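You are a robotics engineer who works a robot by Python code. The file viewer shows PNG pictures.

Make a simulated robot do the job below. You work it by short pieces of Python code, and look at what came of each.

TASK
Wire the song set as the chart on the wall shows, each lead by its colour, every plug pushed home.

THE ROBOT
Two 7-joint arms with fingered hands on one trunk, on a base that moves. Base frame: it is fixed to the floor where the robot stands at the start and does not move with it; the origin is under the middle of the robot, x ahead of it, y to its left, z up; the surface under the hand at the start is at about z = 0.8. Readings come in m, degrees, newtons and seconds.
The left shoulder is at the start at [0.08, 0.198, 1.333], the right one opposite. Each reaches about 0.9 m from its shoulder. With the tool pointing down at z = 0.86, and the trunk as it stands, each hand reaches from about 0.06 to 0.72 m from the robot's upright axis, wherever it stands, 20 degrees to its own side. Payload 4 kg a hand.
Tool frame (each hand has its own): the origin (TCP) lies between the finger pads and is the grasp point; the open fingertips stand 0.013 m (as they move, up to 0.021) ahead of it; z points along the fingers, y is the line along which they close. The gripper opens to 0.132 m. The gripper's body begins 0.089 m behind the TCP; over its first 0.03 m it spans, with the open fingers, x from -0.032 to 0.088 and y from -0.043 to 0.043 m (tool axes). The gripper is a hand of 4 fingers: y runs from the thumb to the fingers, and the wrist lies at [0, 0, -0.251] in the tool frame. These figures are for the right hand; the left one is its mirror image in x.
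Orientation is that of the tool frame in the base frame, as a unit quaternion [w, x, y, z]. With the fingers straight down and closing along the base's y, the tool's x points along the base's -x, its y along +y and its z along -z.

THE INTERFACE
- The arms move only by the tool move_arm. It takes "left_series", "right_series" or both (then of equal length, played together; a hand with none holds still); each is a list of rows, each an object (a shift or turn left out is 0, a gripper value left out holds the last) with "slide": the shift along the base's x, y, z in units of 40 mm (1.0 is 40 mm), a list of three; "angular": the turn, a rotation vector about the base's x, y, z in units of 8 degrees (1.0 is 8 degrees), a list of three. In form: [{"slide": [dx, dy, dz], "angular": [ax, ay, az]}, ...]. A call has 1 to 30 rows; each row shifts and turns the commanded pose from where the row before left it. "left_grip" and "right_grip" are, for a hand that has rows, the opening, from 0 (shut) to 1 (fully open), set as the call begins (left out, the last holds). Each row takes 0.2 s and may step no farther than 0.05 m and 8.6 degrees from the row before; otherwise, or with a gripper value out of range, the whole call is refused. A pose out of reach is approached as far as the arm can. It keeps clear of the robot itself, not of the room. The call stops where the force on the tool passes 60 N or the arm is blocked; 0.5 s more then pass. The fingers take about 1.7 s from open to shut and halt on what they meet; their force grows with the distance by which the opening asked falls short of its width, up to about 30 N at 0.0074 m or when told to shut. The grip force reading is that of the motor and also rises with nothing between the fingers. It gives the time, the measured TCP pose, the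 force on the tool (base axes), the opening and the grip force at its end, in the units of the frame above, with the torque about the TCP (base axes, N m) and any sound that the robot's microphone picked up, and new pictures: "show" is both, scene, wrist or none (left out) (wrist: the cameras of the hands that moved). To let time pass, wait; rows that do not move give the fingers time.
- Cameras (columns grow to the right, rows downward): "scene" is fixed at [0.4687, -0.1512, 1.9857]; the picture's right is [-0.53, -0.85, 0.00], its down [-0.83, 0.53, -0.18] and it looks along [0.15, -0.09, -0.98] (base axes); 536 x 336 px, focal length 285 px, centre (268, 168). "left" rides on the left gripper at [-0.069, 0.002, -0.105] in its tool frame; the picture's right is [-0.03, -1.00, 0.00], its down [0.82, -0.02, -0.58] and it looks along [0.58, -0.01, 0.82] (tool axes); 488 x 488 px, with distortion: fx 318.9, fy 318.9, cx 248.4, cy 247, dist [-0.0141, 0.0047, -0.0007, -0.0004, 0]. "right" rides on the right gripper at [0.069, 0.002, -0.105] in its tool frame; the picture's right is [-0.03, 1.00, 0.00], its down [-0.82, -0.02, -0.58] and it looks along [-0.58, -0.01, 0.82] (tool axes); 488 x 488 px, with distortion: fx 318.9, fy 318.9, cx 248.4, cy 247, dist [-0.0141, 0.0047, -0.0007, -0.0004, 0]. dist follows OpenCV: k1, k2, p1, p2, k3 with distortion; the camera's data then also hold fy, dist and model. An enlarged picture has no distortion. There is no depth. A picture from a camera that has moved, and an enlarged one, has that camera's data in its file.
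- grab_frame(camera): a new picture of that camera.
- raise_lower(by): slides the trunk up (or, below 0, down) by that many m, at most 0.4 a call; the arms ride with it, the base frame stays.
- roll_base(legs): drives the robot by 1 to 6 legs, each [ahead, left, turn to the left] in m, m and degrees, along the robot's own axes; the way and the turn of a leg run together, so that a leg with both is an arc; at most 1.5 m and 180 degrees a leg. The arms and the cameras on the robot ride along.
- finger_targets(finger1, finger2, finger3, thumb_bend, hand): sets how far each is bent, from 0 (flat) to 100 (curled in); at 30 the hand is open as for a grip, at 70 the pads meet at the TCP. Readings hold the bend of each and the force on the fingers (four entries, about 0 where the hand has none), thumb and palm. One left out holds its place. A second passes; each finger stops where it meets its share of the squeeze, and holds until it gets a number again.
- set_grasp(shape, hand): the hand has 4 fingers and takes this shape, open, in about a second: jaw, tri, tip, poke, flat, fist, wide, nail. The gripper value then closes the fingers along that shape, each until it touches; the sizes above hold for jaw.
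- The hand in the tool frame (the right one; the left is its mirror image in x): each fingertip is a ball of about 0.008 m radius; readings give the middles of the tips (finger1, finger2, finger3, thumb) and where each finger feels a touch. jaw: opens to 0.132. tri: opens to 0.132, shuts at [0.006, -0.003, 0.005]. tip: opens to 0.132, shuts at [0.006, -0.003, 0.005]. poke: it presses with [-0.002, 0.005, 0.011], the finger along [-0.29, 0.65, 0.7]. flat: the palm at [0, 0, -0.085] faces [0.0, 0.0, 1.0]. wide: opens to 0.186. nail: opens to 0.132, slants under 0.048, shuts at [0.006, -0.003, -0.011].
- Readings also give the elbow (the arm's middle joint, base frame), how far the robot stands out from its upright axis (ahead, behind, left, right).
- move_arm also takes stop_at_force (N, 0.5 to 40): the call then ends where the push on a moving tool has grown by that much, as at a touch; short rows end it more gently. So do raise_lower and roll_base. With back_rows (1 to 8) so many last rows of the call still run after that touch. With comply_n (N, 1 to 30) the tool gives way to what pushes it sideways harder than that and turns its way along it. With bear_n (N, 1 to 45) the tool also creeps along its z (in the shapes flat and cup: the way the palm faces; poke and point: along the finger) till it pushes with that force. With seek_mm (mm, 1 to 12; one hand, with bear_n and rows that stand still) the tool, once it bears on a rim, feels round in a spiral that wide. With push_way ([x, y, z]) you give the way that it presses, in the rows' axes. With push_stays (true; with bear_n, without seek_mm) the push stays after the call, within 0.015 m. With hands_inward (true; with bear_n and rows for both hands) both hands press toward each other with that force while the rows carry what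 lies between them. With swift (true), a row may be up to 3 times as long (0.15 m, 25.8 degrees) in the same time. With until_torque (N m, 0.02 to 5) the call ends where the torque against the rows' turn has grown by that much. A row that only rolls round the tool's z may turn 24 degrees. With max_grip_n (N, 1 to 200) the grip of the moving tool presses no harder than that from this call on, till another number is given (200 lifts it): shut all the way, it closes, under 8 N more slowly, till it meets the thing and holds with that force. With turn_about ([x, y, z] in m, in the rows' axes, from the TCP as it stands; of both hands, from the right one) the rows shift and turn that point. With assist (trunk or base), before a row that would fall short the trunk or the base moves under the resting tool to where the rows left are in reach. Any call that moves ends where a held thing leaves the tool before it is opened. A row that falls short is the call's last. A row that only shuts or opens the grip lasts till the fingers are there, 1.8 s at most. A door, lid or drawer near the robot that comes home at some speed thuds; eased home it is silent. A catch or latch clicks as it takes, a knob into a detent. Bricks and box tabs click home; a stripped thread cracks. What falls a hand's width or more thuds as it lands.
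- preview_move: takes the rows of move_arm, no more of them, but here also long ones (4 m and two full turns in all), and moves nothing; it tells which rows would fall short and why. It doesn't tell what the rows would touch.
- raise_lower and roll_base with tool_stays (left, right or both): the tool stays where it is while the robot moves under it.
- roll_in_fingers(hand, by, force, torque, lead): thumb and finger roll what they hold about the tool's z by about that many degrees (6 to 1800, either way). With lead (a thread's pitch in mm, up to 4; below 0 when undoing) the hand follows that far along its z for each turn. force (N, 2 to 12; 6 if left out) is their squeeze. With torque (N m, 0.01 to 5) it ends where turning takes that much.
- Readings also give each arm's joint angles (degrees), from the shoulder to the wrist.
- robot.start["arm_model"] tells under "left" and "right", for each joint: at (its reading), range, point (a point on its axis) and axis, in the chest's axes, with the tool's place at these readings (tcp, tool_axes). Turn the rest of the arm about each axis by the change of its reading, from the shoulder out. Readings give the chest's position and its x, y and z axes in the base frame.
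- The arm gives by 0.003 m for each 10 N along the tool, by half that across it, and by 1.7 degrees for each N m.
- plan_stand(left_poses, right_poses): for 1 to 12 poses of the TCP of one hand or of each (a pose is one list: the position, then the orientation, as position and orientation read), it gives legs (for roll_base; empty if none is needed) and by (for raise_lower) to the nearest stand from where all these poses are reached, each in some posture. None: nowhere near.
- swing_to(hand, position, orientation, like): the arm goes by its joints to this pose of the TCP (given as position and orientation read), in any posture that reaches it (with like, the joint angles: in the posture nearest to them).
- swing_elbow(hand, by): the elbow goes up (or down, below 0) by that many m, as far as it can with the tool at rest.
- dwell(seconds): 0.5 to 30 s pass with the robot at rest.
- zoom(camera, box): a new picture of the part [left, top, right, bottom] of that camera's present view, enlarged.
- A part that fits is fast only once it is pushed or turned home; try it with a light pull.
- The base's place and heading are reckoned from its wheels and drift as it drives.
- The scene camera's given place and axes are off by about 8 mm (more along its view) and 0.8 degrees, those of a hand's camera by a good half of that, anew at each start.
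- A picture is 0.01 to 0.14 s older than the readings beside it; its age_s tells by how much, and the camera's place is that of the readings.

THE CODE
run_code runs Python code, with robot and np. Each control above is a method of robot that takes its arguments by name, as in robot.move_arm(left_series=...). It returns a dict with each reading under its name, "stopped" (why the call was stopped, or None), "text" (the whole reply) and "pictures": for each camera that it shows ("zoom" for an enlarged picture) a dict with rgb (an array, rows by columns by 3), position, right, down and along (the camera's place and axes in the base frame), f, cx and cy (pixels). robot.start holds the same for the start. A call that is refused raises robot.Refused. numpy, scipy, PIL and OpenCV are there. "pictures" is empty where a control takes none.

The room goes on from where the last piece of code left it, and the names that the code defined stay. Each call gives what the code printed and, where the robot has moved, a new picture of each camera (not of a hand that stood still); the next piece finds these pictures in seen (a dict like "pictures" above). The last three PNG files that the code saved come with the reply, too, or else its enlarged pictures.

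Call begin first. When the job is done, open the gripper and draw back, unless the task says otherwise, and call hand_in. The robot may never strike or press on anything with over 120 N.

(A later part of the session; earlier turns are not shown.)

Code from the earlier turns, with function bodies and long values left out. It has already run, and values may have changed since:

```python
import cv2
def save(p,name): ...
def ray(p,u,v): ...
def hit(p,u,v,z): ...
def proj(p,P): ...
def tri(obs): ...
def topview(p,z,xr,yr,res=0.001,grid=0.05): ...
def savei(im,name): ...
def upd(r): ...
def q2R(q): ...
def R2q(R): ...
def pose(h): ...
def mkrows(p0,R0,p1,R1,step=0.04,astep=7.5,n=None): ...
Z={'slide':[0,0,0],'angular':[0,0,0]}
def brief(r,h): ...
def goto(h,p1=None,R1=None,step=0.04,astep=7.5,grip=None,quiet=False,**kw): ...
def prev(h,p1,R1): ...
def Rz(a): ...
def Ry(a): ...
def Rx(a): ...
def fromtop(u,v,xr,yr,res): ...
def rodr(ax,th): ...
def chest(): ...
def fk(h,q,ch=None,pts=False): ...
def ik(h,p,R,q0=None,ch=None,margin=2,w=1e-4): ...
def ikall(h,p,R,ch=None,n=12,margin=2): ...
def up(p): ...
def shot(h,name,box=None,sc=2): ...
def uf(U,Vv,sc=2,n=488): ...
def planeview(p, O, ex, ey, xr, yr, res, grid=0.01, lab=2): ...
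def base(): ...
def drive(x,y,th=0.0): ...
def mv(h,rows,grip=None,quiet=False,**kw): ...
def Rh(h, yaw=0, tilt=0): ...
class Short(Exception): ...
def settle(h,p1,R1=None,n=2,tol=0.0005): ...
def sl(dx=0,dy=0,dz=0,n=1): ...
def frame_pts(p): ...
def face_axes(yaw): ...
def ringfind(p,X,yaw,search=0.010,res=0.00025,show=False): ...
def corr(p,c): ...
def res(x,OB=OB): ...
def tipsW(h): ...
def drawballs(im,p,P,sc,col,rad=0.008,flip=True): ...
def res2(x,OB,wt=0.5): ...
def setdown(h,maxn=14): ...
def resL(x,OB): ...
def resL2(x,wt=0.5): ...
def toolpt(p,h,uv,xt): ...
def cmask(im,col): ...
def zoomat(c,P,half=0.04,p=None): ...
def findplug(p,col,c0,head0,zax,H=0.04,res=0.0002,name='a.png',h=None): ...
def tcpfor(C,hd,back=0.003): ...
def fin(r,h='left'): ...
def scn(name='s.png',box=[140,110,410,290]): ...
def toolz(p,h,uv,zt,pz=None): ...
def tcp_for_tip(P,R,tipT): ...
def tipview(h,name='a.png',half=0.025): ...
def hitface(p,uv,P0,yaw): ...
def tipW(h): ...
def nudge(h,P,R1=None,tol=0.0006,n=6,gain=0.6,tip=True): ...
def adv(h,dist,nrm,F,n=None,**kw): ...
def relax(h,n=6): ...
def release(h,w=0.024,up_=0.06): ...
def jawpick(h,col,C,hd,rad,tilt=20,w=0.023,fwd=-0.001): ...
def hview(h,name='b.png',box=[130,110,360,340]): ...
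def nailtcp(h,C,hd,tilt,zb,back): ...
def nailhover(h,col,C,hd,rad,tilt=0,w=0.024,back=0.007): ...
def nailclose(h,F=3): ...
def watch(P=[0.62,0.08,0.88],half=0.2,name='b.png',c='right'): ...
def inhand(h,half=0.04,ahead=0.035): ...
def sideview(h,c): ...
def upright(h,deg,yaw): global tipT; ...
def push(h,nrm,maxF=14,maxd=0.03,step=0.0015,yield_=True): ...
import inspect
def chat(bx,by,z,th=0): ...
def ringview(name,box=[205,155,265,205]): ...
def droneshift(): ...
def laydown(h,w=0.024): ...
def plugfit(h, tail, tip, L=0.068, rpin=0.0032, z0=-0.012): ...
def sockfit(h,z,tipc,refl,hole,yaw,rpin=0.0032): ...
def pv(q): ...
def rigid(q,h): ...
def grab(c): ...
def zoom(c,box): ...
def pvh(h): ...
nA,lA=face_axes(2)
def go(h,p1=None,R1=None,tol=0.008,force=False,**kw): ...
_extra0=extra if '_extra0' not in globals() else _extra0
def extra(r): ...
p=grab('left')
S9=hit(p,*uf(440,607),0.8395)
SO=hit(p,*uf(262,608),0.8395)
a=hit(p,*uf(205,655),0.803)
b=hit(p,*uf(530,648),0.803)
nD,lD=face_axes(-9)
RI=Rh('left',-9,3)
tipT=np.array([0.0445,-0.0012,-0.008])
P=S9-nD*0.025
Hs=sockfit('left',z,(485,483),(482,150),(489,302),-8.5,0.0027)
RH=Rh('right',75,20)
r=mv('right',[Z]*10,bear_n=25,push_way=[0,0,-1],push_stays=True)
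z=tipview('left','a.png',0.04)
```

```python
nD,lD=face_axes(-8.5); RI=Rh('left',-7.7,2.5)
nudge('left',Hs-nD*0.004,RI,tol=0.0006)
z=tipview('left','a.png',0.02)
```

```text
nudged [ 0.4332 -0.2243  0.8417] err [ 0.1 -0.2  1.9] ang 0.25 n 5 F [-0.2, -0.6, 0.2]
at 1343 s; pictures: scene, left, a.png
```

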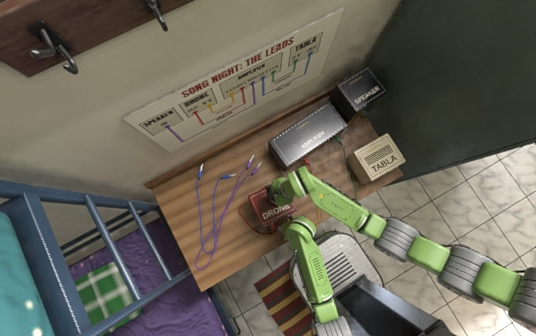

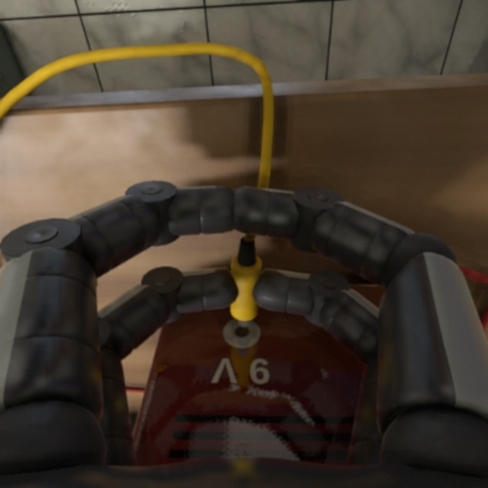

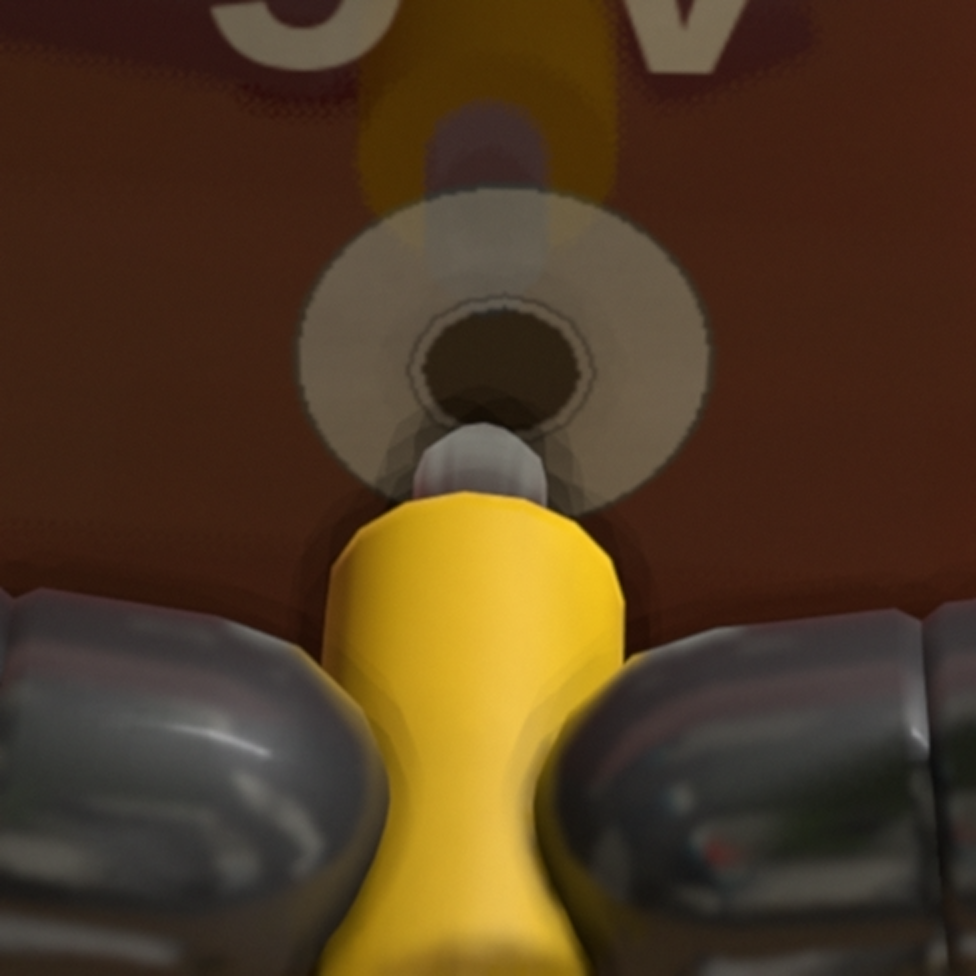

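```python
r=mv('left',sl(*(-lD*0.0007+[0,0,-0.0003]))+[Z]*2,quiet=True)
r=push('left',nD,maxF=15,maxd=0.024)
hview('left','b.png',[150,230,350,430]); print(tipW('left'))
```

```text
d 0.6 lat 0.2 z -0.8 [-0.02, -0.08, -0.28] other [-5.7, 0.0, 23.0]
  d 2.7 lat 1.2 z -1.5 [-0.3, 0.01, -0.11] other [-5.8, 0.8, 23.2]
  d 4.5 lat -0.0 z -0.8 [0.26, 0.01, 0.15] other [-5.8, 1.3, 23.1]
  d 4.9 lat -0.1 z -0.2 [0.06, -0.01, -0.13] other [-5.7, 0.1, 23.4]
  d 7.0 lat -0.2 z -1.4 [-0.71, -0.47, -0.11] other [-7.7, 0.3, 25.0]
  d 7.6 lat -0.5 z -1.7 [-2.4, 0.34, -1.06] other [-6.2, 0.2, 24.2]
  d 8.5 lat -0.0 z -1.1 [-3.49, 0.96, -0.57] other [-5.9, 1.2, 23.9]
  d 9.8 lat -0.0 z -0.8 [-5.02, 0.36, 0.91] other [-5.7, 1.3, 24.3]
  d 10.4 lat 0.1 z -0.7 [-6.68, 0.46, 0.02] other [-5.3, 0.6, 22.8]
  d 12.2 lat 0.7 z -1.3 [-7.79, 1.03, 0.14] other [-4.3, 0.1, 23.2]
  d 13.7 lat 0.8 z -0.7 [-6.1, -0.12, -0.44] other [-4.8, 0.7, 23.7]
   !! heard: snap
  d 14.6 lat 0.2 z -1.1 [-6.13, -0.04, -0.42] other [-5.6, 1.2, 23.8]
  d 14.8 lat 0.2 z -1.2 [-9.37, 1.28, 0.47] other [-4.3, -0.5, 24.2]
  d 15.1 lat 0.0 z -1.5 [-11.57, 1.3, 3.08] other [-3.4, 0.1, 23.6]
  d 15.8 lat 0.1 z -1.5 [-12.96, 1.91, 2.52] other [-3.8, 0.0, 24.0]
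  d 16.0 lat 0.2 z -1.6 [-15.37, 1.49, 2.45] other [-3.9, 0.7, 24.9]
[ 0.44882833 -0.22680591  0.83958205]
at 1371 s; pictures: scene, left, b.png
```

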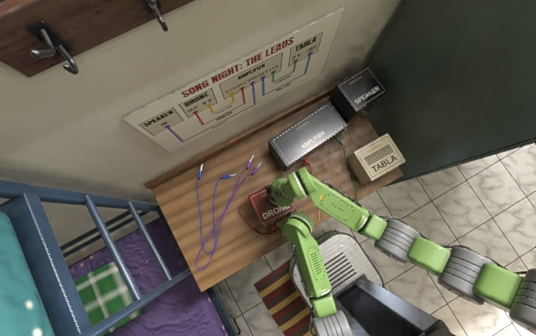

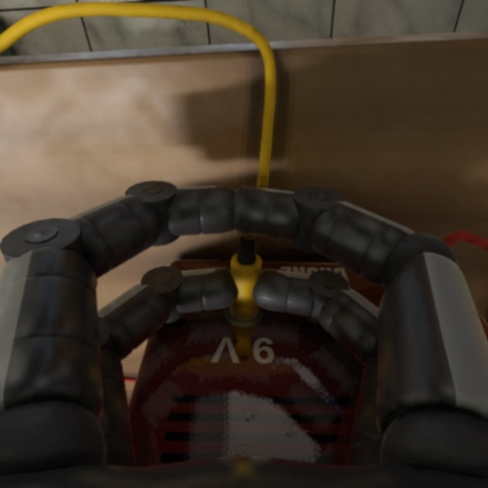

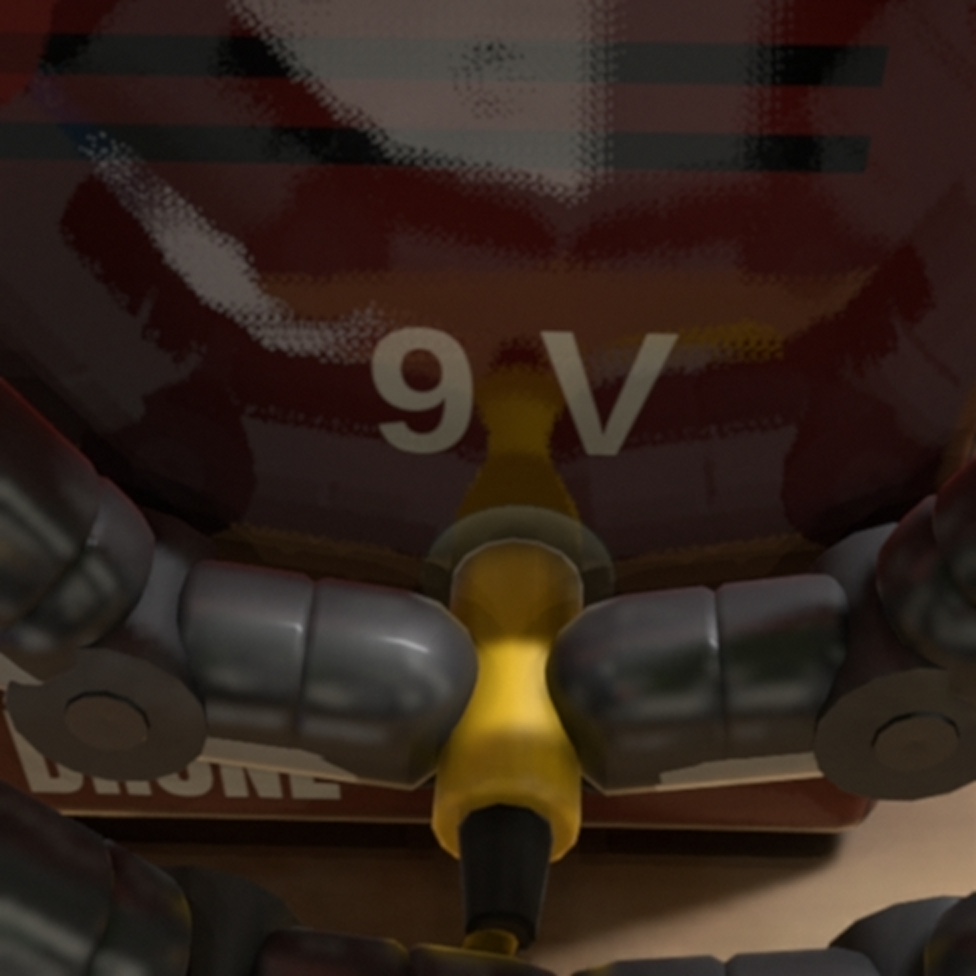

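```python
relax('left')
r=mv('left',[Z]*5,grip=0.02/0.132); fin(r)
r=mv('right',sl(dz=0.06,n=4),quiet=True)
r=mv('left',sl(dz=0.02,n=4),stop_at_force=4); assert not r['stopped']
r=mv('left',sl(-0.005,0,0.05,n=3)+[Z]); hview('left','a.png',[100,60,400,360])
go('right',[0.48,-0.45,1.04],Rh('right',40,12),tol=0.02,quiet=True)
go('right',[0.42,-0.63,1.14],Rh('right',10,15),tol=0.02)
go('left',[0.43,-0.27,1.08],Rh('left',-30,8),tol=0.02)
drive(0.04,-0.315)
r=upd(robot.raise_lower(by=-0.06)); print(r['chest position'],r['left_position'],r['right_position'])
go('left',[0.485,-0.40,0.98],Rh('left',-100,0),tol=0.02)
p=grab('left'); savei(topview(p,0.806,(0.36,0.62),(-0.56,-0.28),0.0003,0.02),'b.png')
```

```text
relax [ 0.4488 -0.227   0.8401] [-8.5, 1.41, -0.69]
  relax [ 0.4495 -0.2273  0.8401] [-3.09, -0.01, -1.67]
  relax [ 0.4496 -0.2272  0.8402] [-3.09, -0.18, -1.39]
  relax [ 0.4495 -0.2273  0.8401] [-0.42, 0.77, -0.08]
  left pos [ 0.4055 -0.2228  0.8299] F [0.3, -0.2, 0.5] T [-0.03, 0.01, -0.04] w 0.0203 gf 0.0 J [-16.1, -10.6, 31.8, 69.7, 145.5, 107.3, 63.9] stopped: None
   mean [0.14, 0.2, 0.11] ff [0.0, 0.1, 0.0, 0.1, 0.0, 0.1] tips [[-0.0185, 0.0182, -0.0113], [0.0179, 0.0176, -0.0103], [0.0179, -0.0185, -0.0112], [-0.0191, -0.0179, -0.0109]]
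  left pos [ 0.4051 -0.2225  0.8509] F [-0.6, 0.2, -0.6] T [-0.02, 0.01, -0.01] w 0.0203 gf 0.1 J [-16.2, -12.9, 35.0, 72.4, 143.0, 112.4, 61.6] stopped: None
  left pos [ 0.3979 -0.2234  0.9013] F [1.3, 1.0, -0.5] T [0.0, -0.02, 0.03] w 0.0203 gf 0.0 J [-16.5, -16.9, 41.9, 76.0, 137.6, 122.0, 56.5] stopped: None
  right pos [ 0.4198 -0.6304  1.139 ] F [-0.1, 0.0, -0.1] T [-0.02, 0.01, 0.01] w 0.0001 gf 0.0 J [22.0, -29.8, 84.7, 73.9, 122.2, 155.3, -3.9] stopped: None
   err mm [-0.2 -0.4 -1. ] deg 0.45
  left pos [ 0.4296 -0.2686  1.0792] F [0.2, 1.2, 0.0] T [0.03, 0.02, 0.0] w 0.0203 gf 0.1 J [-20.3, -18.6, 71.1, 68.9, 119.5, 150.2, 18.7] stopped: None
   err mm [-0.4  1.4 -0.8] deg 0.16
base [0.0394, -0.3159, 0.2] None [0.527, 0.275, 0.287, 0.377]
[0.0391, -0.3164, 1.3749] [0.5061, -0.2672, 1.0191] [0.4951, -0.6273, 1.0832]
  left pos [ 0.4859 -0.3996  0.9806] F [0.0, -1.1, 0.7] T [0.02, -0.03, -0.03] w 0.0203 gf 0.1 J [-37.6, -1.4, 66.4, 43.8, 125.9, 140.3, -26.7] stopped: None
   err mm [0.9 0.4 0.6] deg 0.42
at 1406 s; pictures: scene, right, left, a.png, b.png
```

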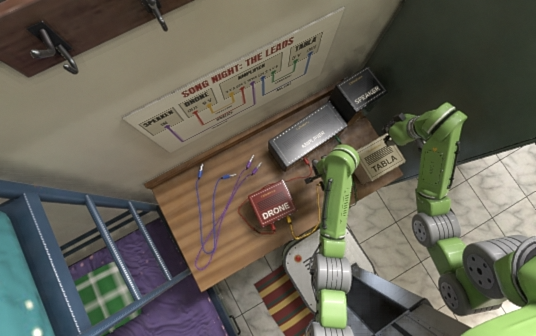

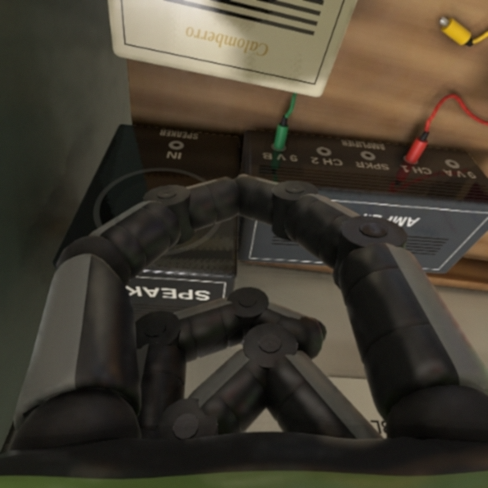

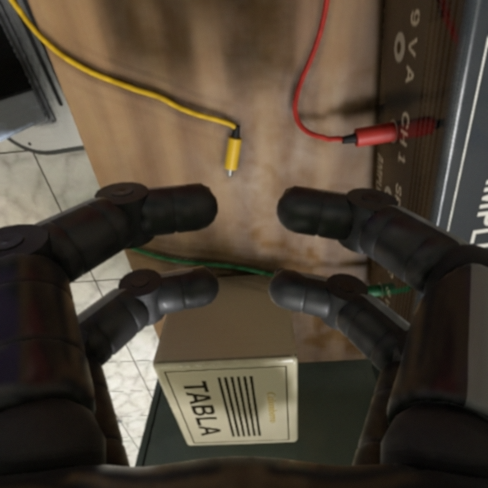

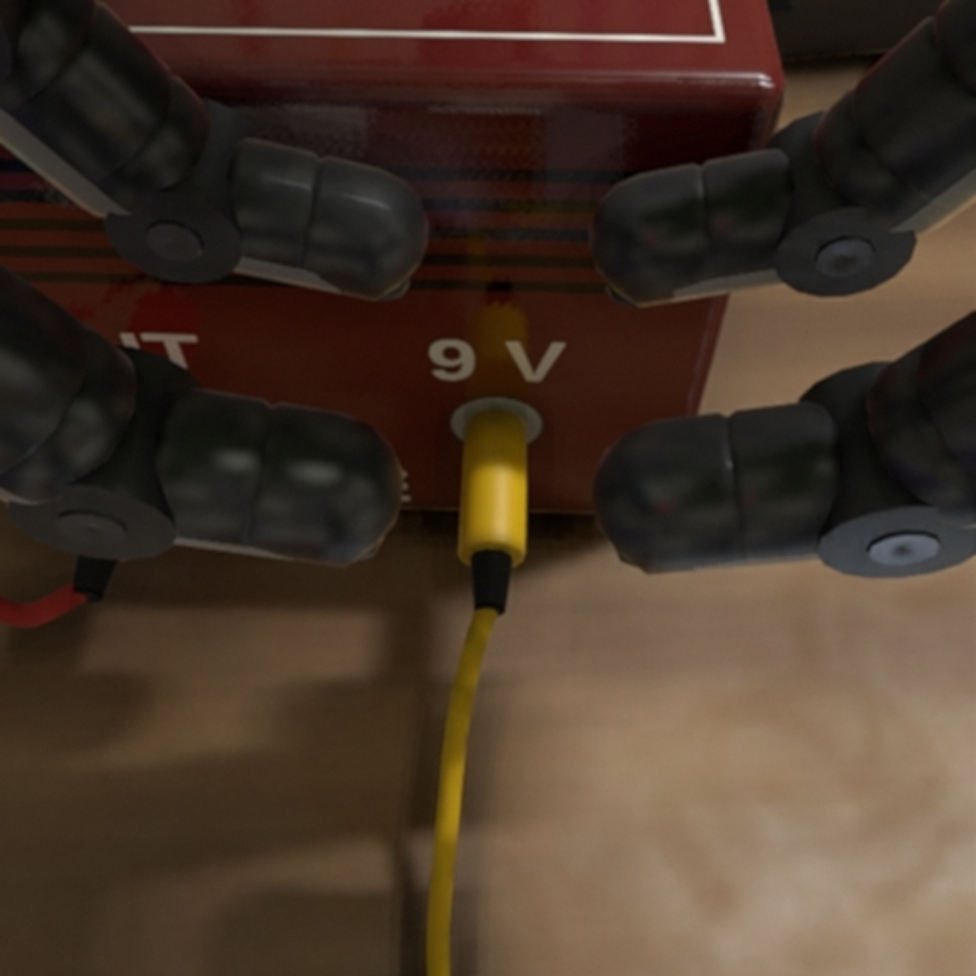

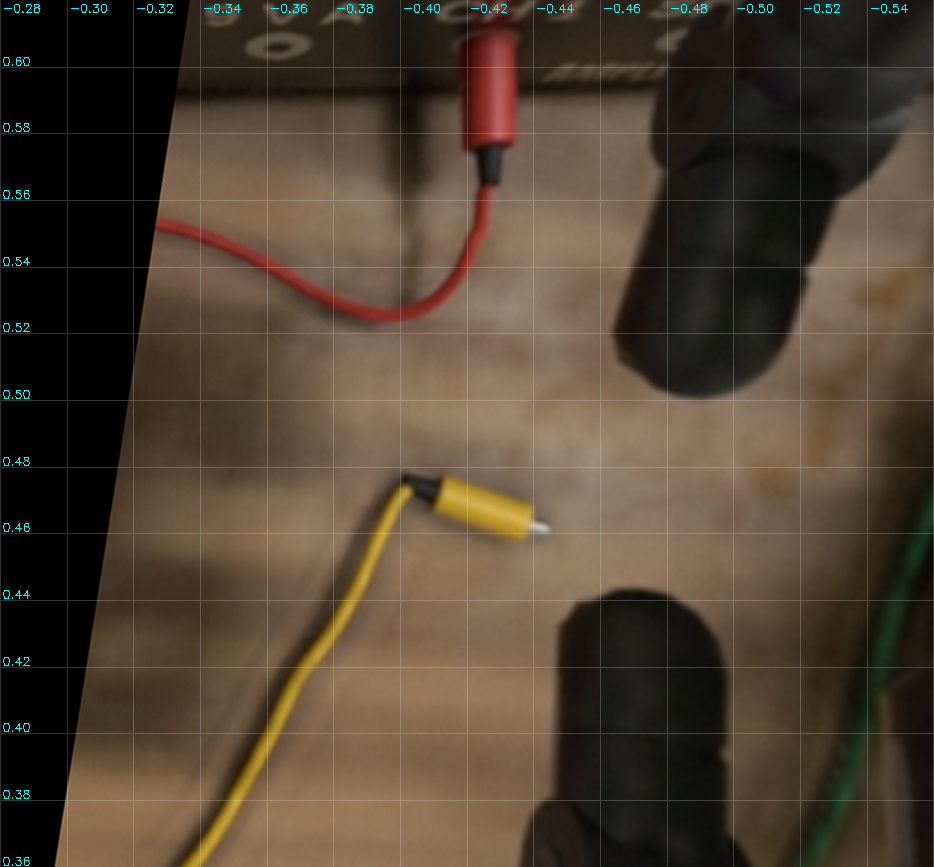

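```python
C,hd=nailhover('left','yellow',np.array([0.467,-0.425,0.807]),-106,0.0058,0,0.022,0.006)
nailclose('left',3)
z=inhand('left')
```

```text
plug centre [ 0.4639 -0.4374  0.8068] heading -31.8 len 11.7 width 8.9
  nudged [ 0.4448 -0.4249  0.8149] err [ 1.3 -0.2  0.9] ang 0.12 n 5 F [-1.2, -0.5, 0.3]
   !! stopped in row 6 (left hand): the force on the tool changed by as much as was asked; the commanded pose now lies on the row's line, as far along as the tool got
  left pos [ 0.4452 -0.4254  0.8093] F [0.5, -0.5, 2.9] T [0.04, -0.04, 0.0] w 0.0222 gf 0.1 J [-43.5, 4.8, 31.0, 55.0, 144.1, 110.2, 65.8] stopped: None
   mean [0.28, -0.32, 3.14] ff [0.2, 0.0, 2.8, 0.0, 0.1, 0.0] tips [[-0.0178, 0.0191, -0.0111], [0.0178, 0.0193, -0.011], [0.0182, -0.0187, -0.0113], [-0.0186, -0.0184, -0.0104]]
   mean [-0.23, -0.28, 2.93] ff [0.0, 0.1, 0.1, 0.0, 0.1, 0.0] tips [[-0.0178, 0.0037, -0.0109], [0.0179, 0.0053, -0.0099], [0.0173, -0.0062, -0.0112], [-0.0197, -0.0077, -0.0112]]
  left pos [ 0.4439 -0.425   0.8073] F [-0.2, -1.2, 2.1] T [0.0, -0.06, 0.02] w 0.0001 gf 16.3 J [-43.5, 4.8, 30.9, 55.0, 144.2, 110.1, 65.8] stopped: None
   mean [-0.52, -0.48, 2.45] ff [0.1, 0.0, 0.1, 0.1, 0.0, 0.0] tips [[-0.0178, 0.0037, -0.0109], [0.0184, 0.0047, -0.0103], [0.0173, -0.0062, -0.0112], [-0.0197, -0.0077, -0.0112]]
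  left pos [ 0.4446 -0.4251  0.8223] F [0.4, 0.4, -0.3] T [0.0, -0.03, 0.05] w 0.0001 gf 24.1 J [-43.4, 3.7, 33.2, 56.2, 142.5, 113.6, 64.0] stopped: None
   mean [-0.2, 0.14, 0.15] ff [0.0, 0.0, 0.0, 0.0, 0.1, 0.1] tips [[-0.0178, 0.0037, -0.0109], [0.0182, 0.0038, -0.0114], [0.0173, -0.0062, -0.0112], [-0.019, -0.0065, -0.0114]]
at 1448 s; pictures: scene, left, a.png, b.png
```

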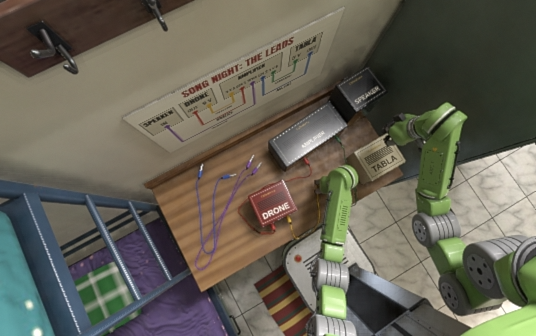

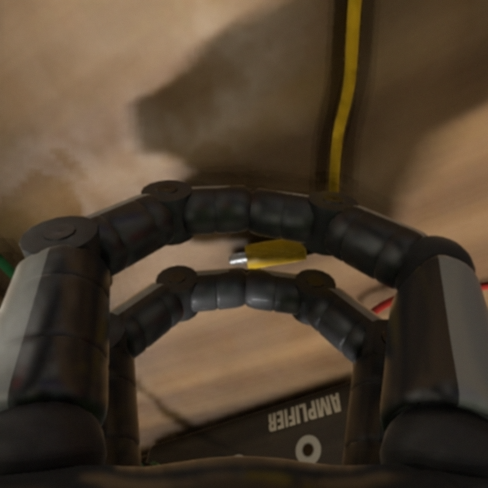

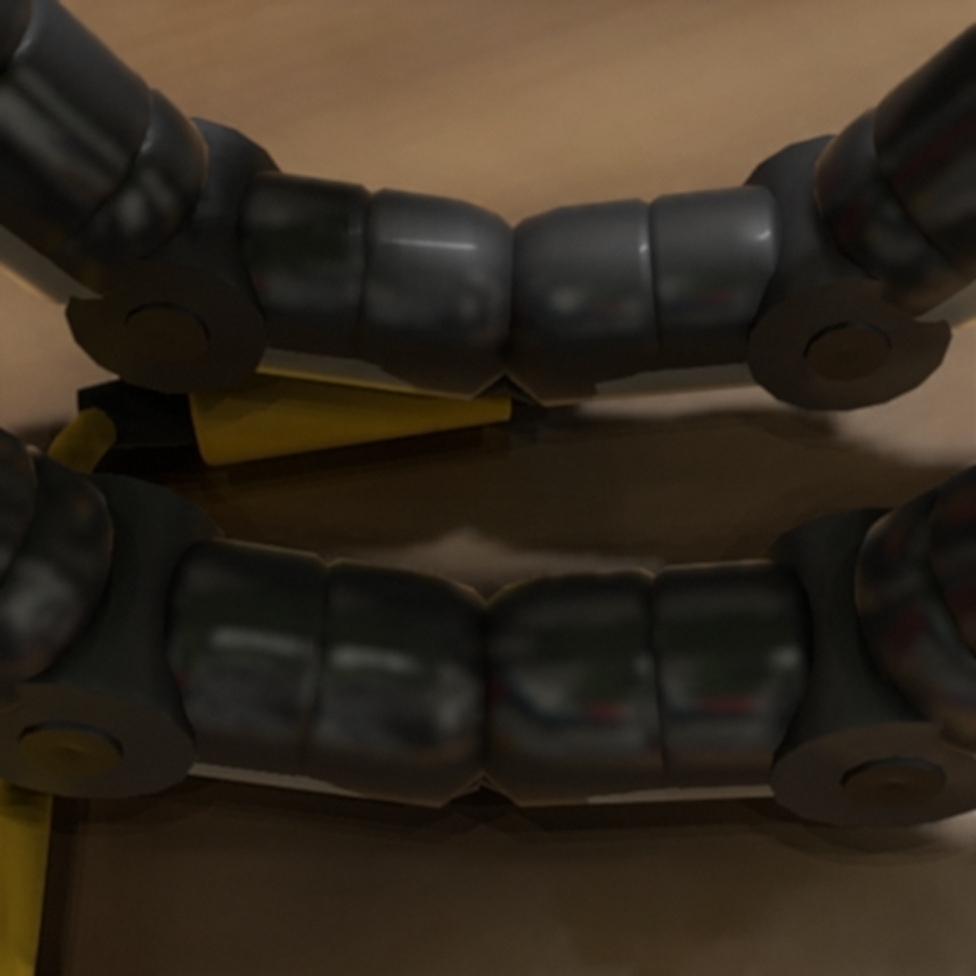

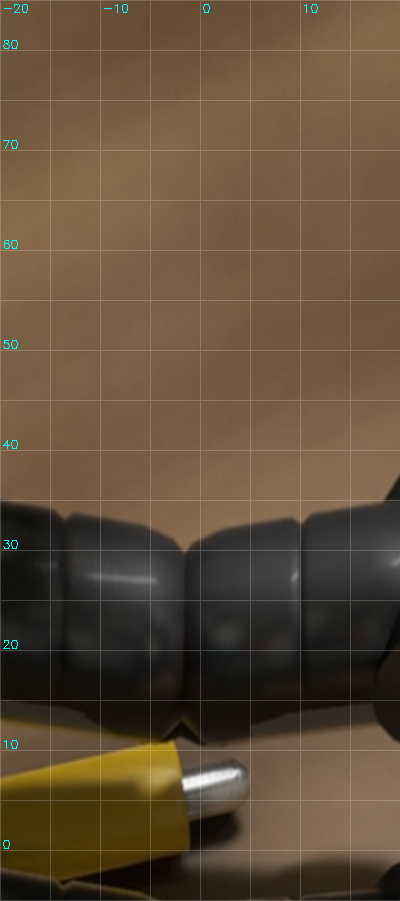

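```python
src=inspect.getsource(findplug).replace("    return C,hd","    if not (0.025<L<0.037 and 0.0100<wd<0.0155 and abs(hd-head0)<25): raise Short('bad plug fit')\n    return C,hd")
exec(src,globals())
_cm0=cmask if '_cm0' not in globals() else _cm0
def cmask(im,col):
    if col!='yellow': return _cm0(im,col)
    hsv=cv2.cvtColor(im,cv2.COLOR_RGB2HSV); H,Sa,Va=[hsv[...,i].astype(int) for i in range(3)]
    return ((H>=18)&(H<34)&(Sa>160)&(Va>35)).astype(np.uint8)
r=mv('left',sl(dz=0.05,n=3),quiet=True)
go('left',[0.475,-0.40,0.90],Rh('left',-106,0),tol=0.02,grip=0.022/0.132)
C,hd=nailhover('left','yellow',np.array([0.467,-0.425,0.807]),-106,0.0058,0,0.022,0.006)
```

```text
left pos [ 0.4741 -0.4007  0.8981] F [0.2, -0.2, 0.3] T [0.0, 0.01, -0.05] w 0.0207 gf 0.1 J [-38.7, -1.7, 53.0, 49.3, 135.6, 125.8, -22.0] stopped: None
   err mm [-0.9 -0.7 -1.9] deg 0.28
plug centre [ 0.4683 -0.4277  0.8068] heading -108.7 len 29.9 width 11.8
  nudged [ 0.4755 -0.4045  0.8145] err [-0.5  0.4  0.5] ang 0.38 n 3 F [0.0, -0.2, 0.5]
at 1468 s; pictures: scene, left, a.png, b.png
```

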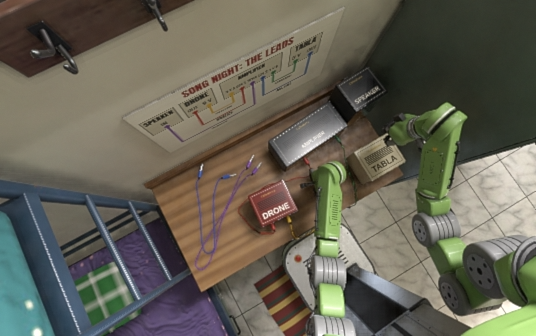

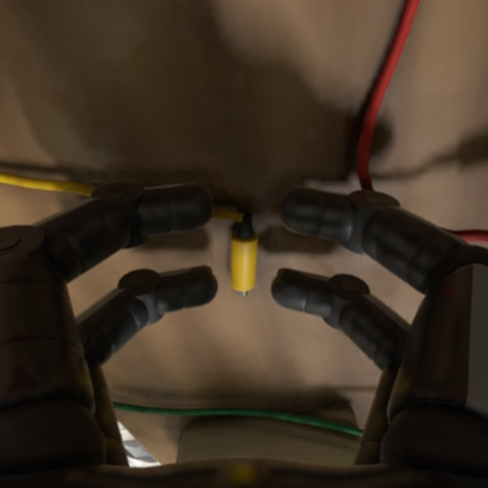

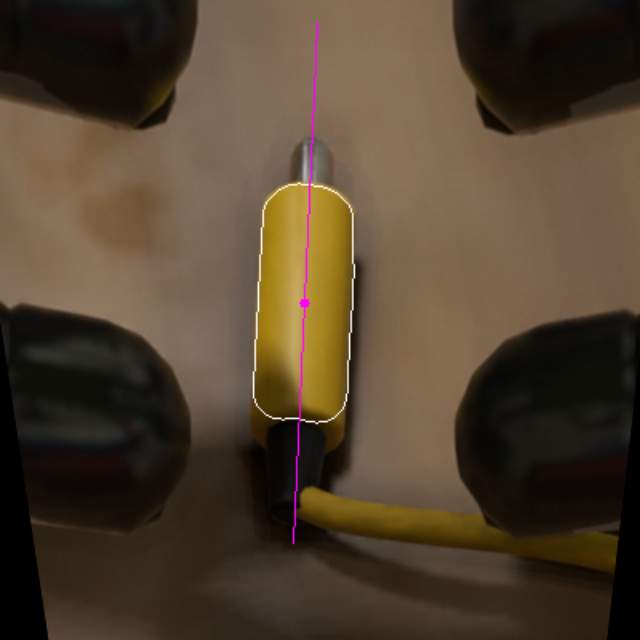

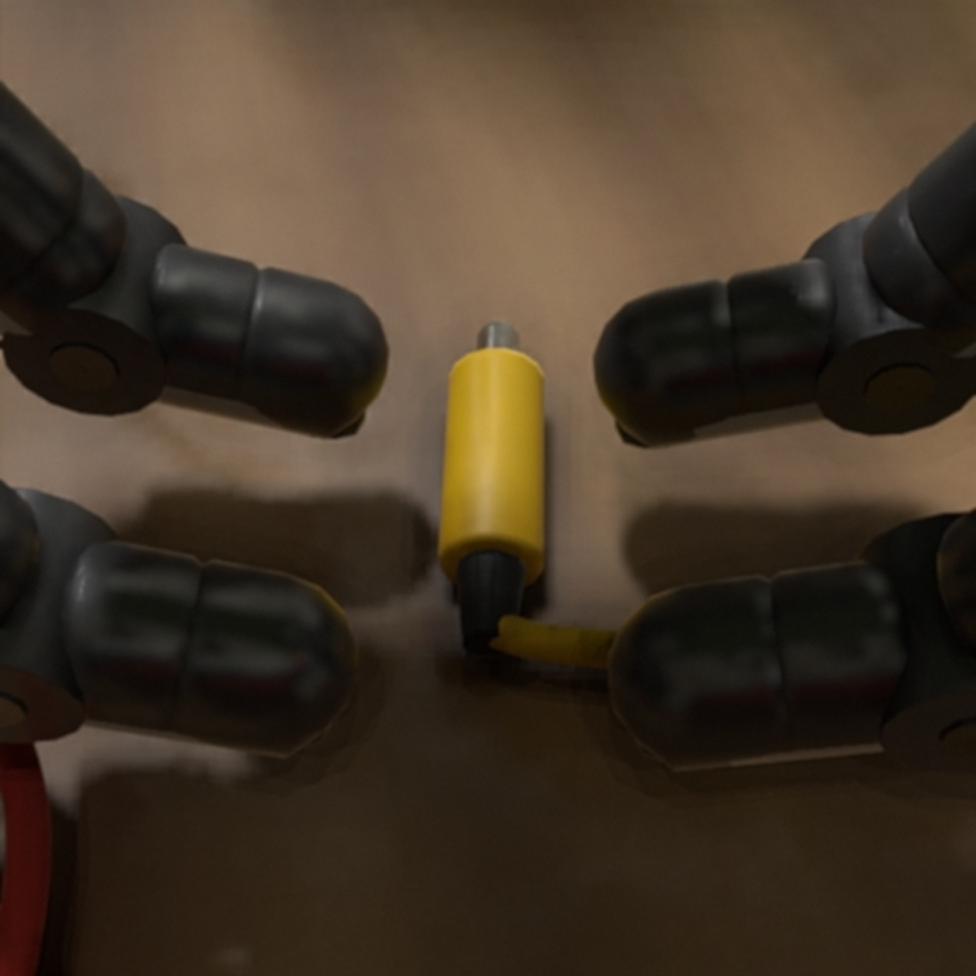

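```python
nailclose('left',3)
z=inhand('left')
```

```text
!! stopped in row 10 (left hand): the force on the tool changed by as much as was asked; the commanded pose now lies on the row's line, as far along as the tool got
  left pos [ 0.4767 -0.4062  0.7968] F [0.1, 0.1, 2.9] T [0.03, -0.02, 0.01] w 0.0225 gf 0.1 J [-38.7, 6.1, 34.8, 45.3, 147.7, 103.8, -12.5] stopped: None
   mean [-0.1, 0.49, 2.75] ff [1.3, 0.2, 0.8, 0.1, 0.6, 0.0] tips [[-0.0177, 0.0193, -0.011], [0.0176, 0.0192, -0.0109], [0.0173, -0.0193, -0.0107], [-0.0186, -0.0193, -0.0119]]
   mean [-0.23, 0.06, 3.75] ff [0.0, 3.6, 3.5, 0.0, 0.1, 0.0] tips [[-0.0182, 0.005, -0.0103], [0.0179, 0.0119, -0.0109], [0.0178, -0.011, -0.0112], [-0.0184, -0.0055, -0.0098]]
  left pos [ 0.4775 -0.4045  0.7966] F [0.5, 0.8, 2.4] T [0.0, 0.0, 0.02] w 0.0 gf 30.0 J [-38.8, 6.3, 34.8, 45.2, 147.4, 103.9, -12.5] stopped: None
   mean [-0.31, 0.16, 2.15] ff [0.1, 23.8, 23.6, 0.0, 0.0, 0.1] tips [[-0.0188, 0.0044, -0.0112], [0.0187, 0.0111, -0.0112], [0.0184, -0.012, -0.0119], [-0.0191, -0.0048, -0.0108]]
  left pos [ 0.4759 -0.4044  0.8126] F [0.3, -0.4, -0.3] T [-0.05, 0.05, -0.02] w 0.0 gf 30.0 J [-38.8, 4.7, 37.4, 46.6, 145.9, 107.2, -14.1] stopped: None
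   mean [0.04, 0.19, -0.17] ff [0.0, 24.0, 24.1, 0.0, 0.0, 0.0] tips [[-0.0188, 0.0044, -0.0112], [0.0187, 0.0111, -0.0112], [0.0184, -0.012, -0.0119], [-0.0191, -0.0048, -0.0108]]
at 1487 s; pictures: scene, left, a.png, b.png
```

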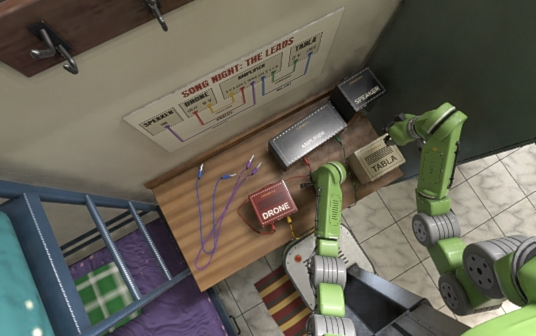

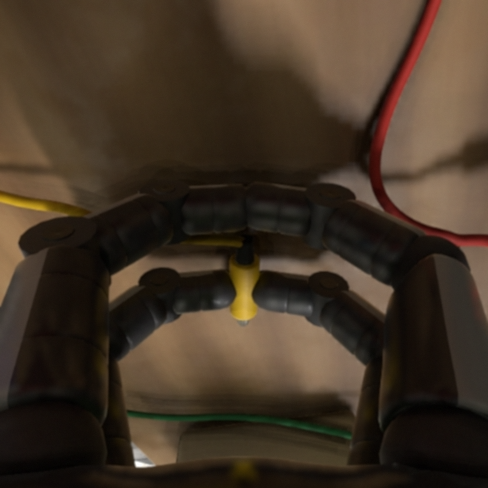

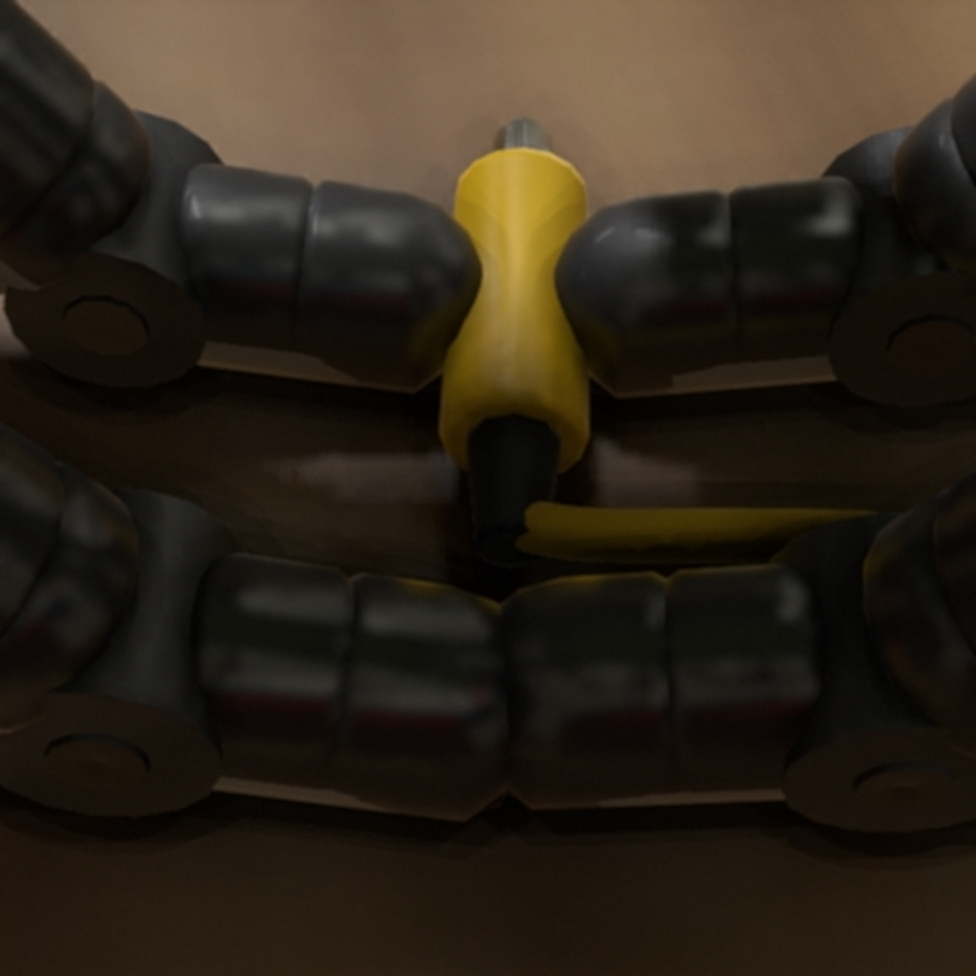

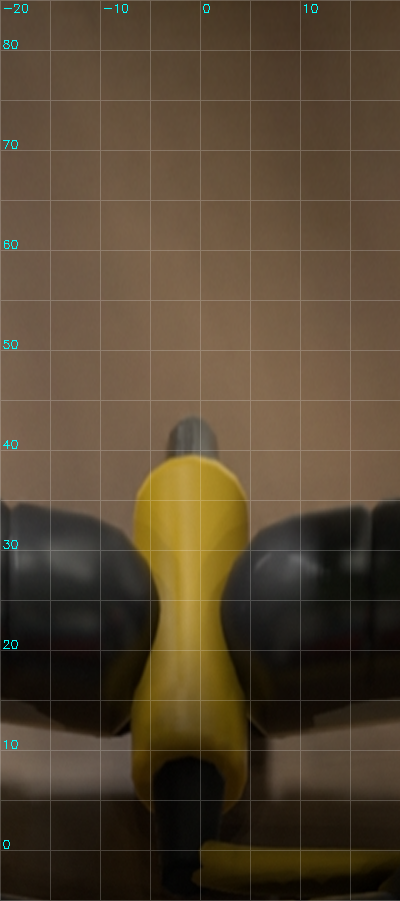

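```python
tipT=np.array([0.0455,-0.0008,-0.0093]); RI=Rh('left',2.5,2)
go('left',[0.49,-0.39,0.87],Rh('left',-90,0),step=0.015,quiet=True,tol=0.015)
P=np.array([0.569,-0.362,0.8405])
go('left',tcp_for_tip(P,RI,tipT)+[-0.005,-0.01,0.045],RI,step=0.015,astep=6,tol=0.015,quiet=True)
go('left',tcp_for_tip(P,RI,tipT),RI,step=0.012,astep=5,tol=0.012)
mv('left',[Z]*3,quiet=True)
z=tipview('left','a.png',0.04); shot('left','b.png'); print(tipW('left'))
```

```text
left pos [ 0.5235 -0.3636  0.8287] F [0.8, -0.7, -0.2] T [-0.02, 0.0, -0.05] w 0.0 gf 30.3 J [-32.1, 10.5, 26.1, 57.4, 141.7, 112.9, 87.4] stopped: None
   err mm [-0.4  1.2 -0.9] deg 0.24
[ 0.56845196 -0.36095778  0.83973722]
at 1501 s; pictures: scene, left, a.png, b.png
```

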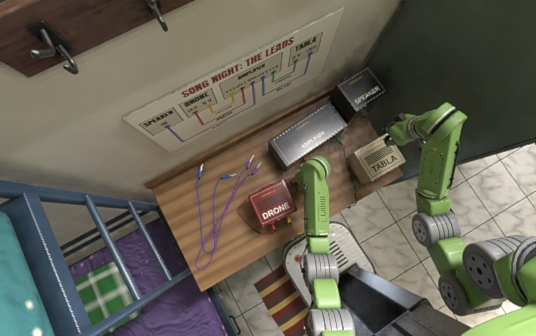

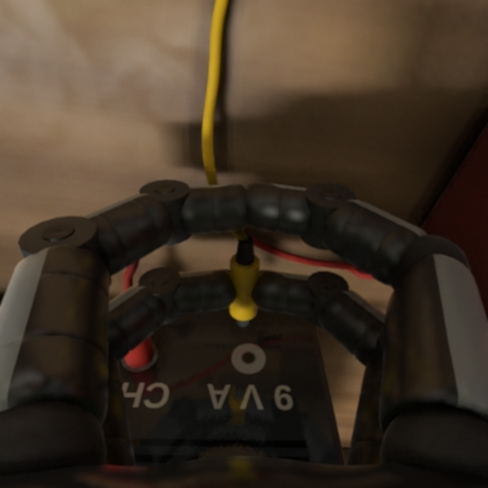

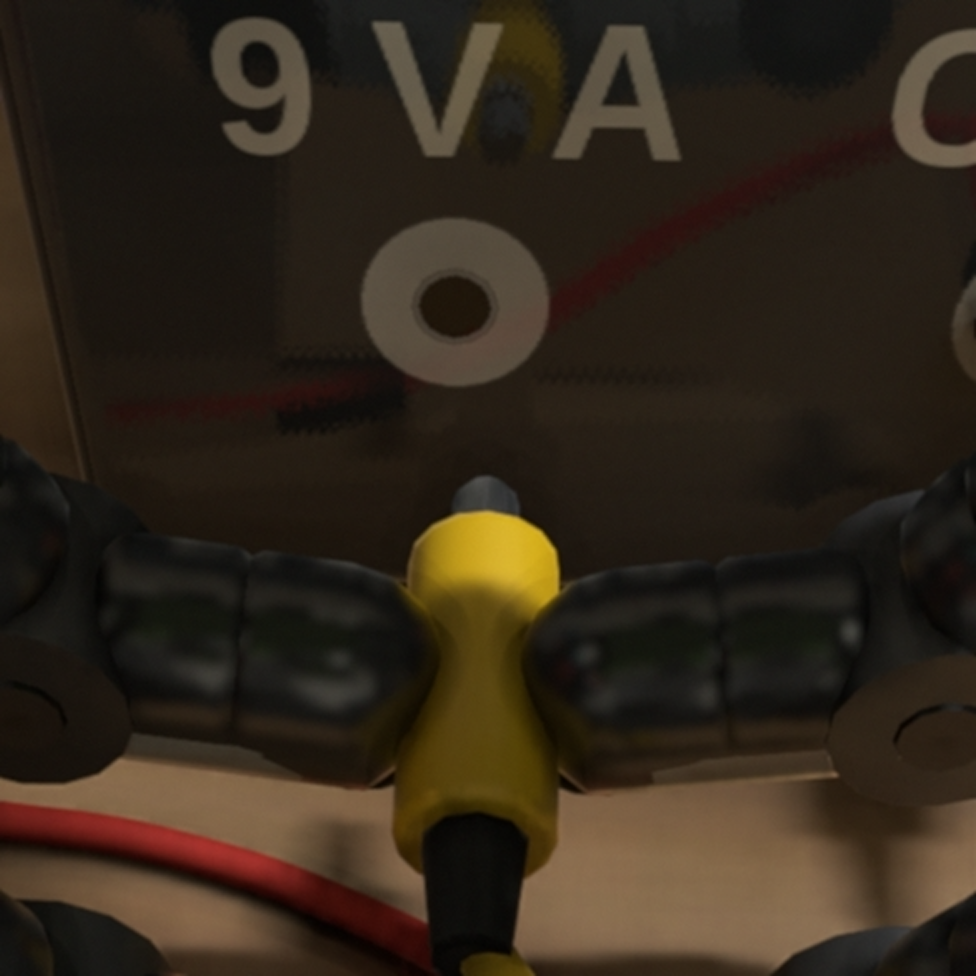

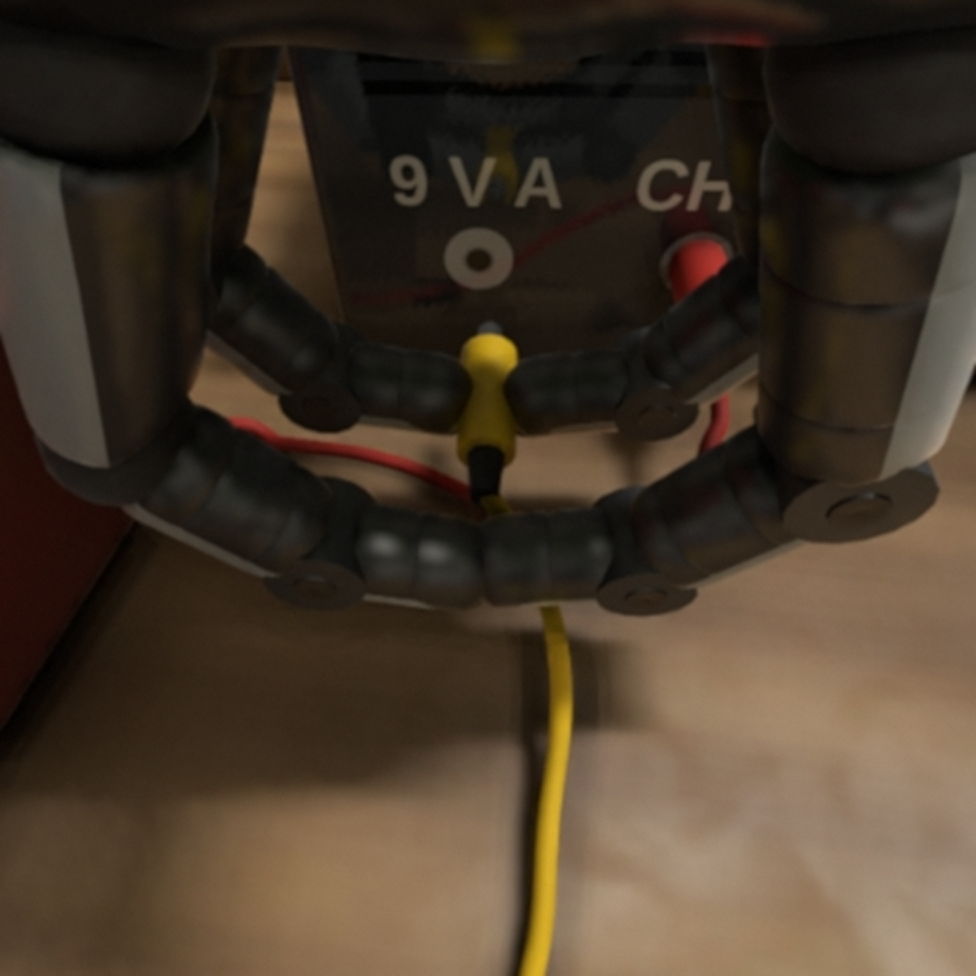

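```python
def approach(h,Hs,n,gap=0.004):
    d=Hs-n*gap-tipW(h); print('move',np.round(d*1000,1))
    lat=d-(d@n)*n
    r=mv(h,sl(*lat,n=2)+sl(*(d-lat),n=4)+[Z]*3,quiet=True)
    print(r[h+'_mean force']); return tipview(h,'a.png',0.02)
Hs=sockfit('left',z,(486,508),(503,135),(455,305),2,0.0027)
z=approach('left',Hs,nA)
```

```text
tip px pred [486.16130689 510.57817376] seen (486, 508)
gap tip-face mm 25.6 resid [-0.   0.5  0. ]
hole [ 0.594  -0.3567  0.8394]
hole by z [ 0.5943 -0.3567  0.8392] tip corr [ 0.1 -0.1  0.1]
move [21.5  4.2 -0.4]
[0.0, 0.01, 0.07]
at 1507 s; pictures: scene, left, a.png
```

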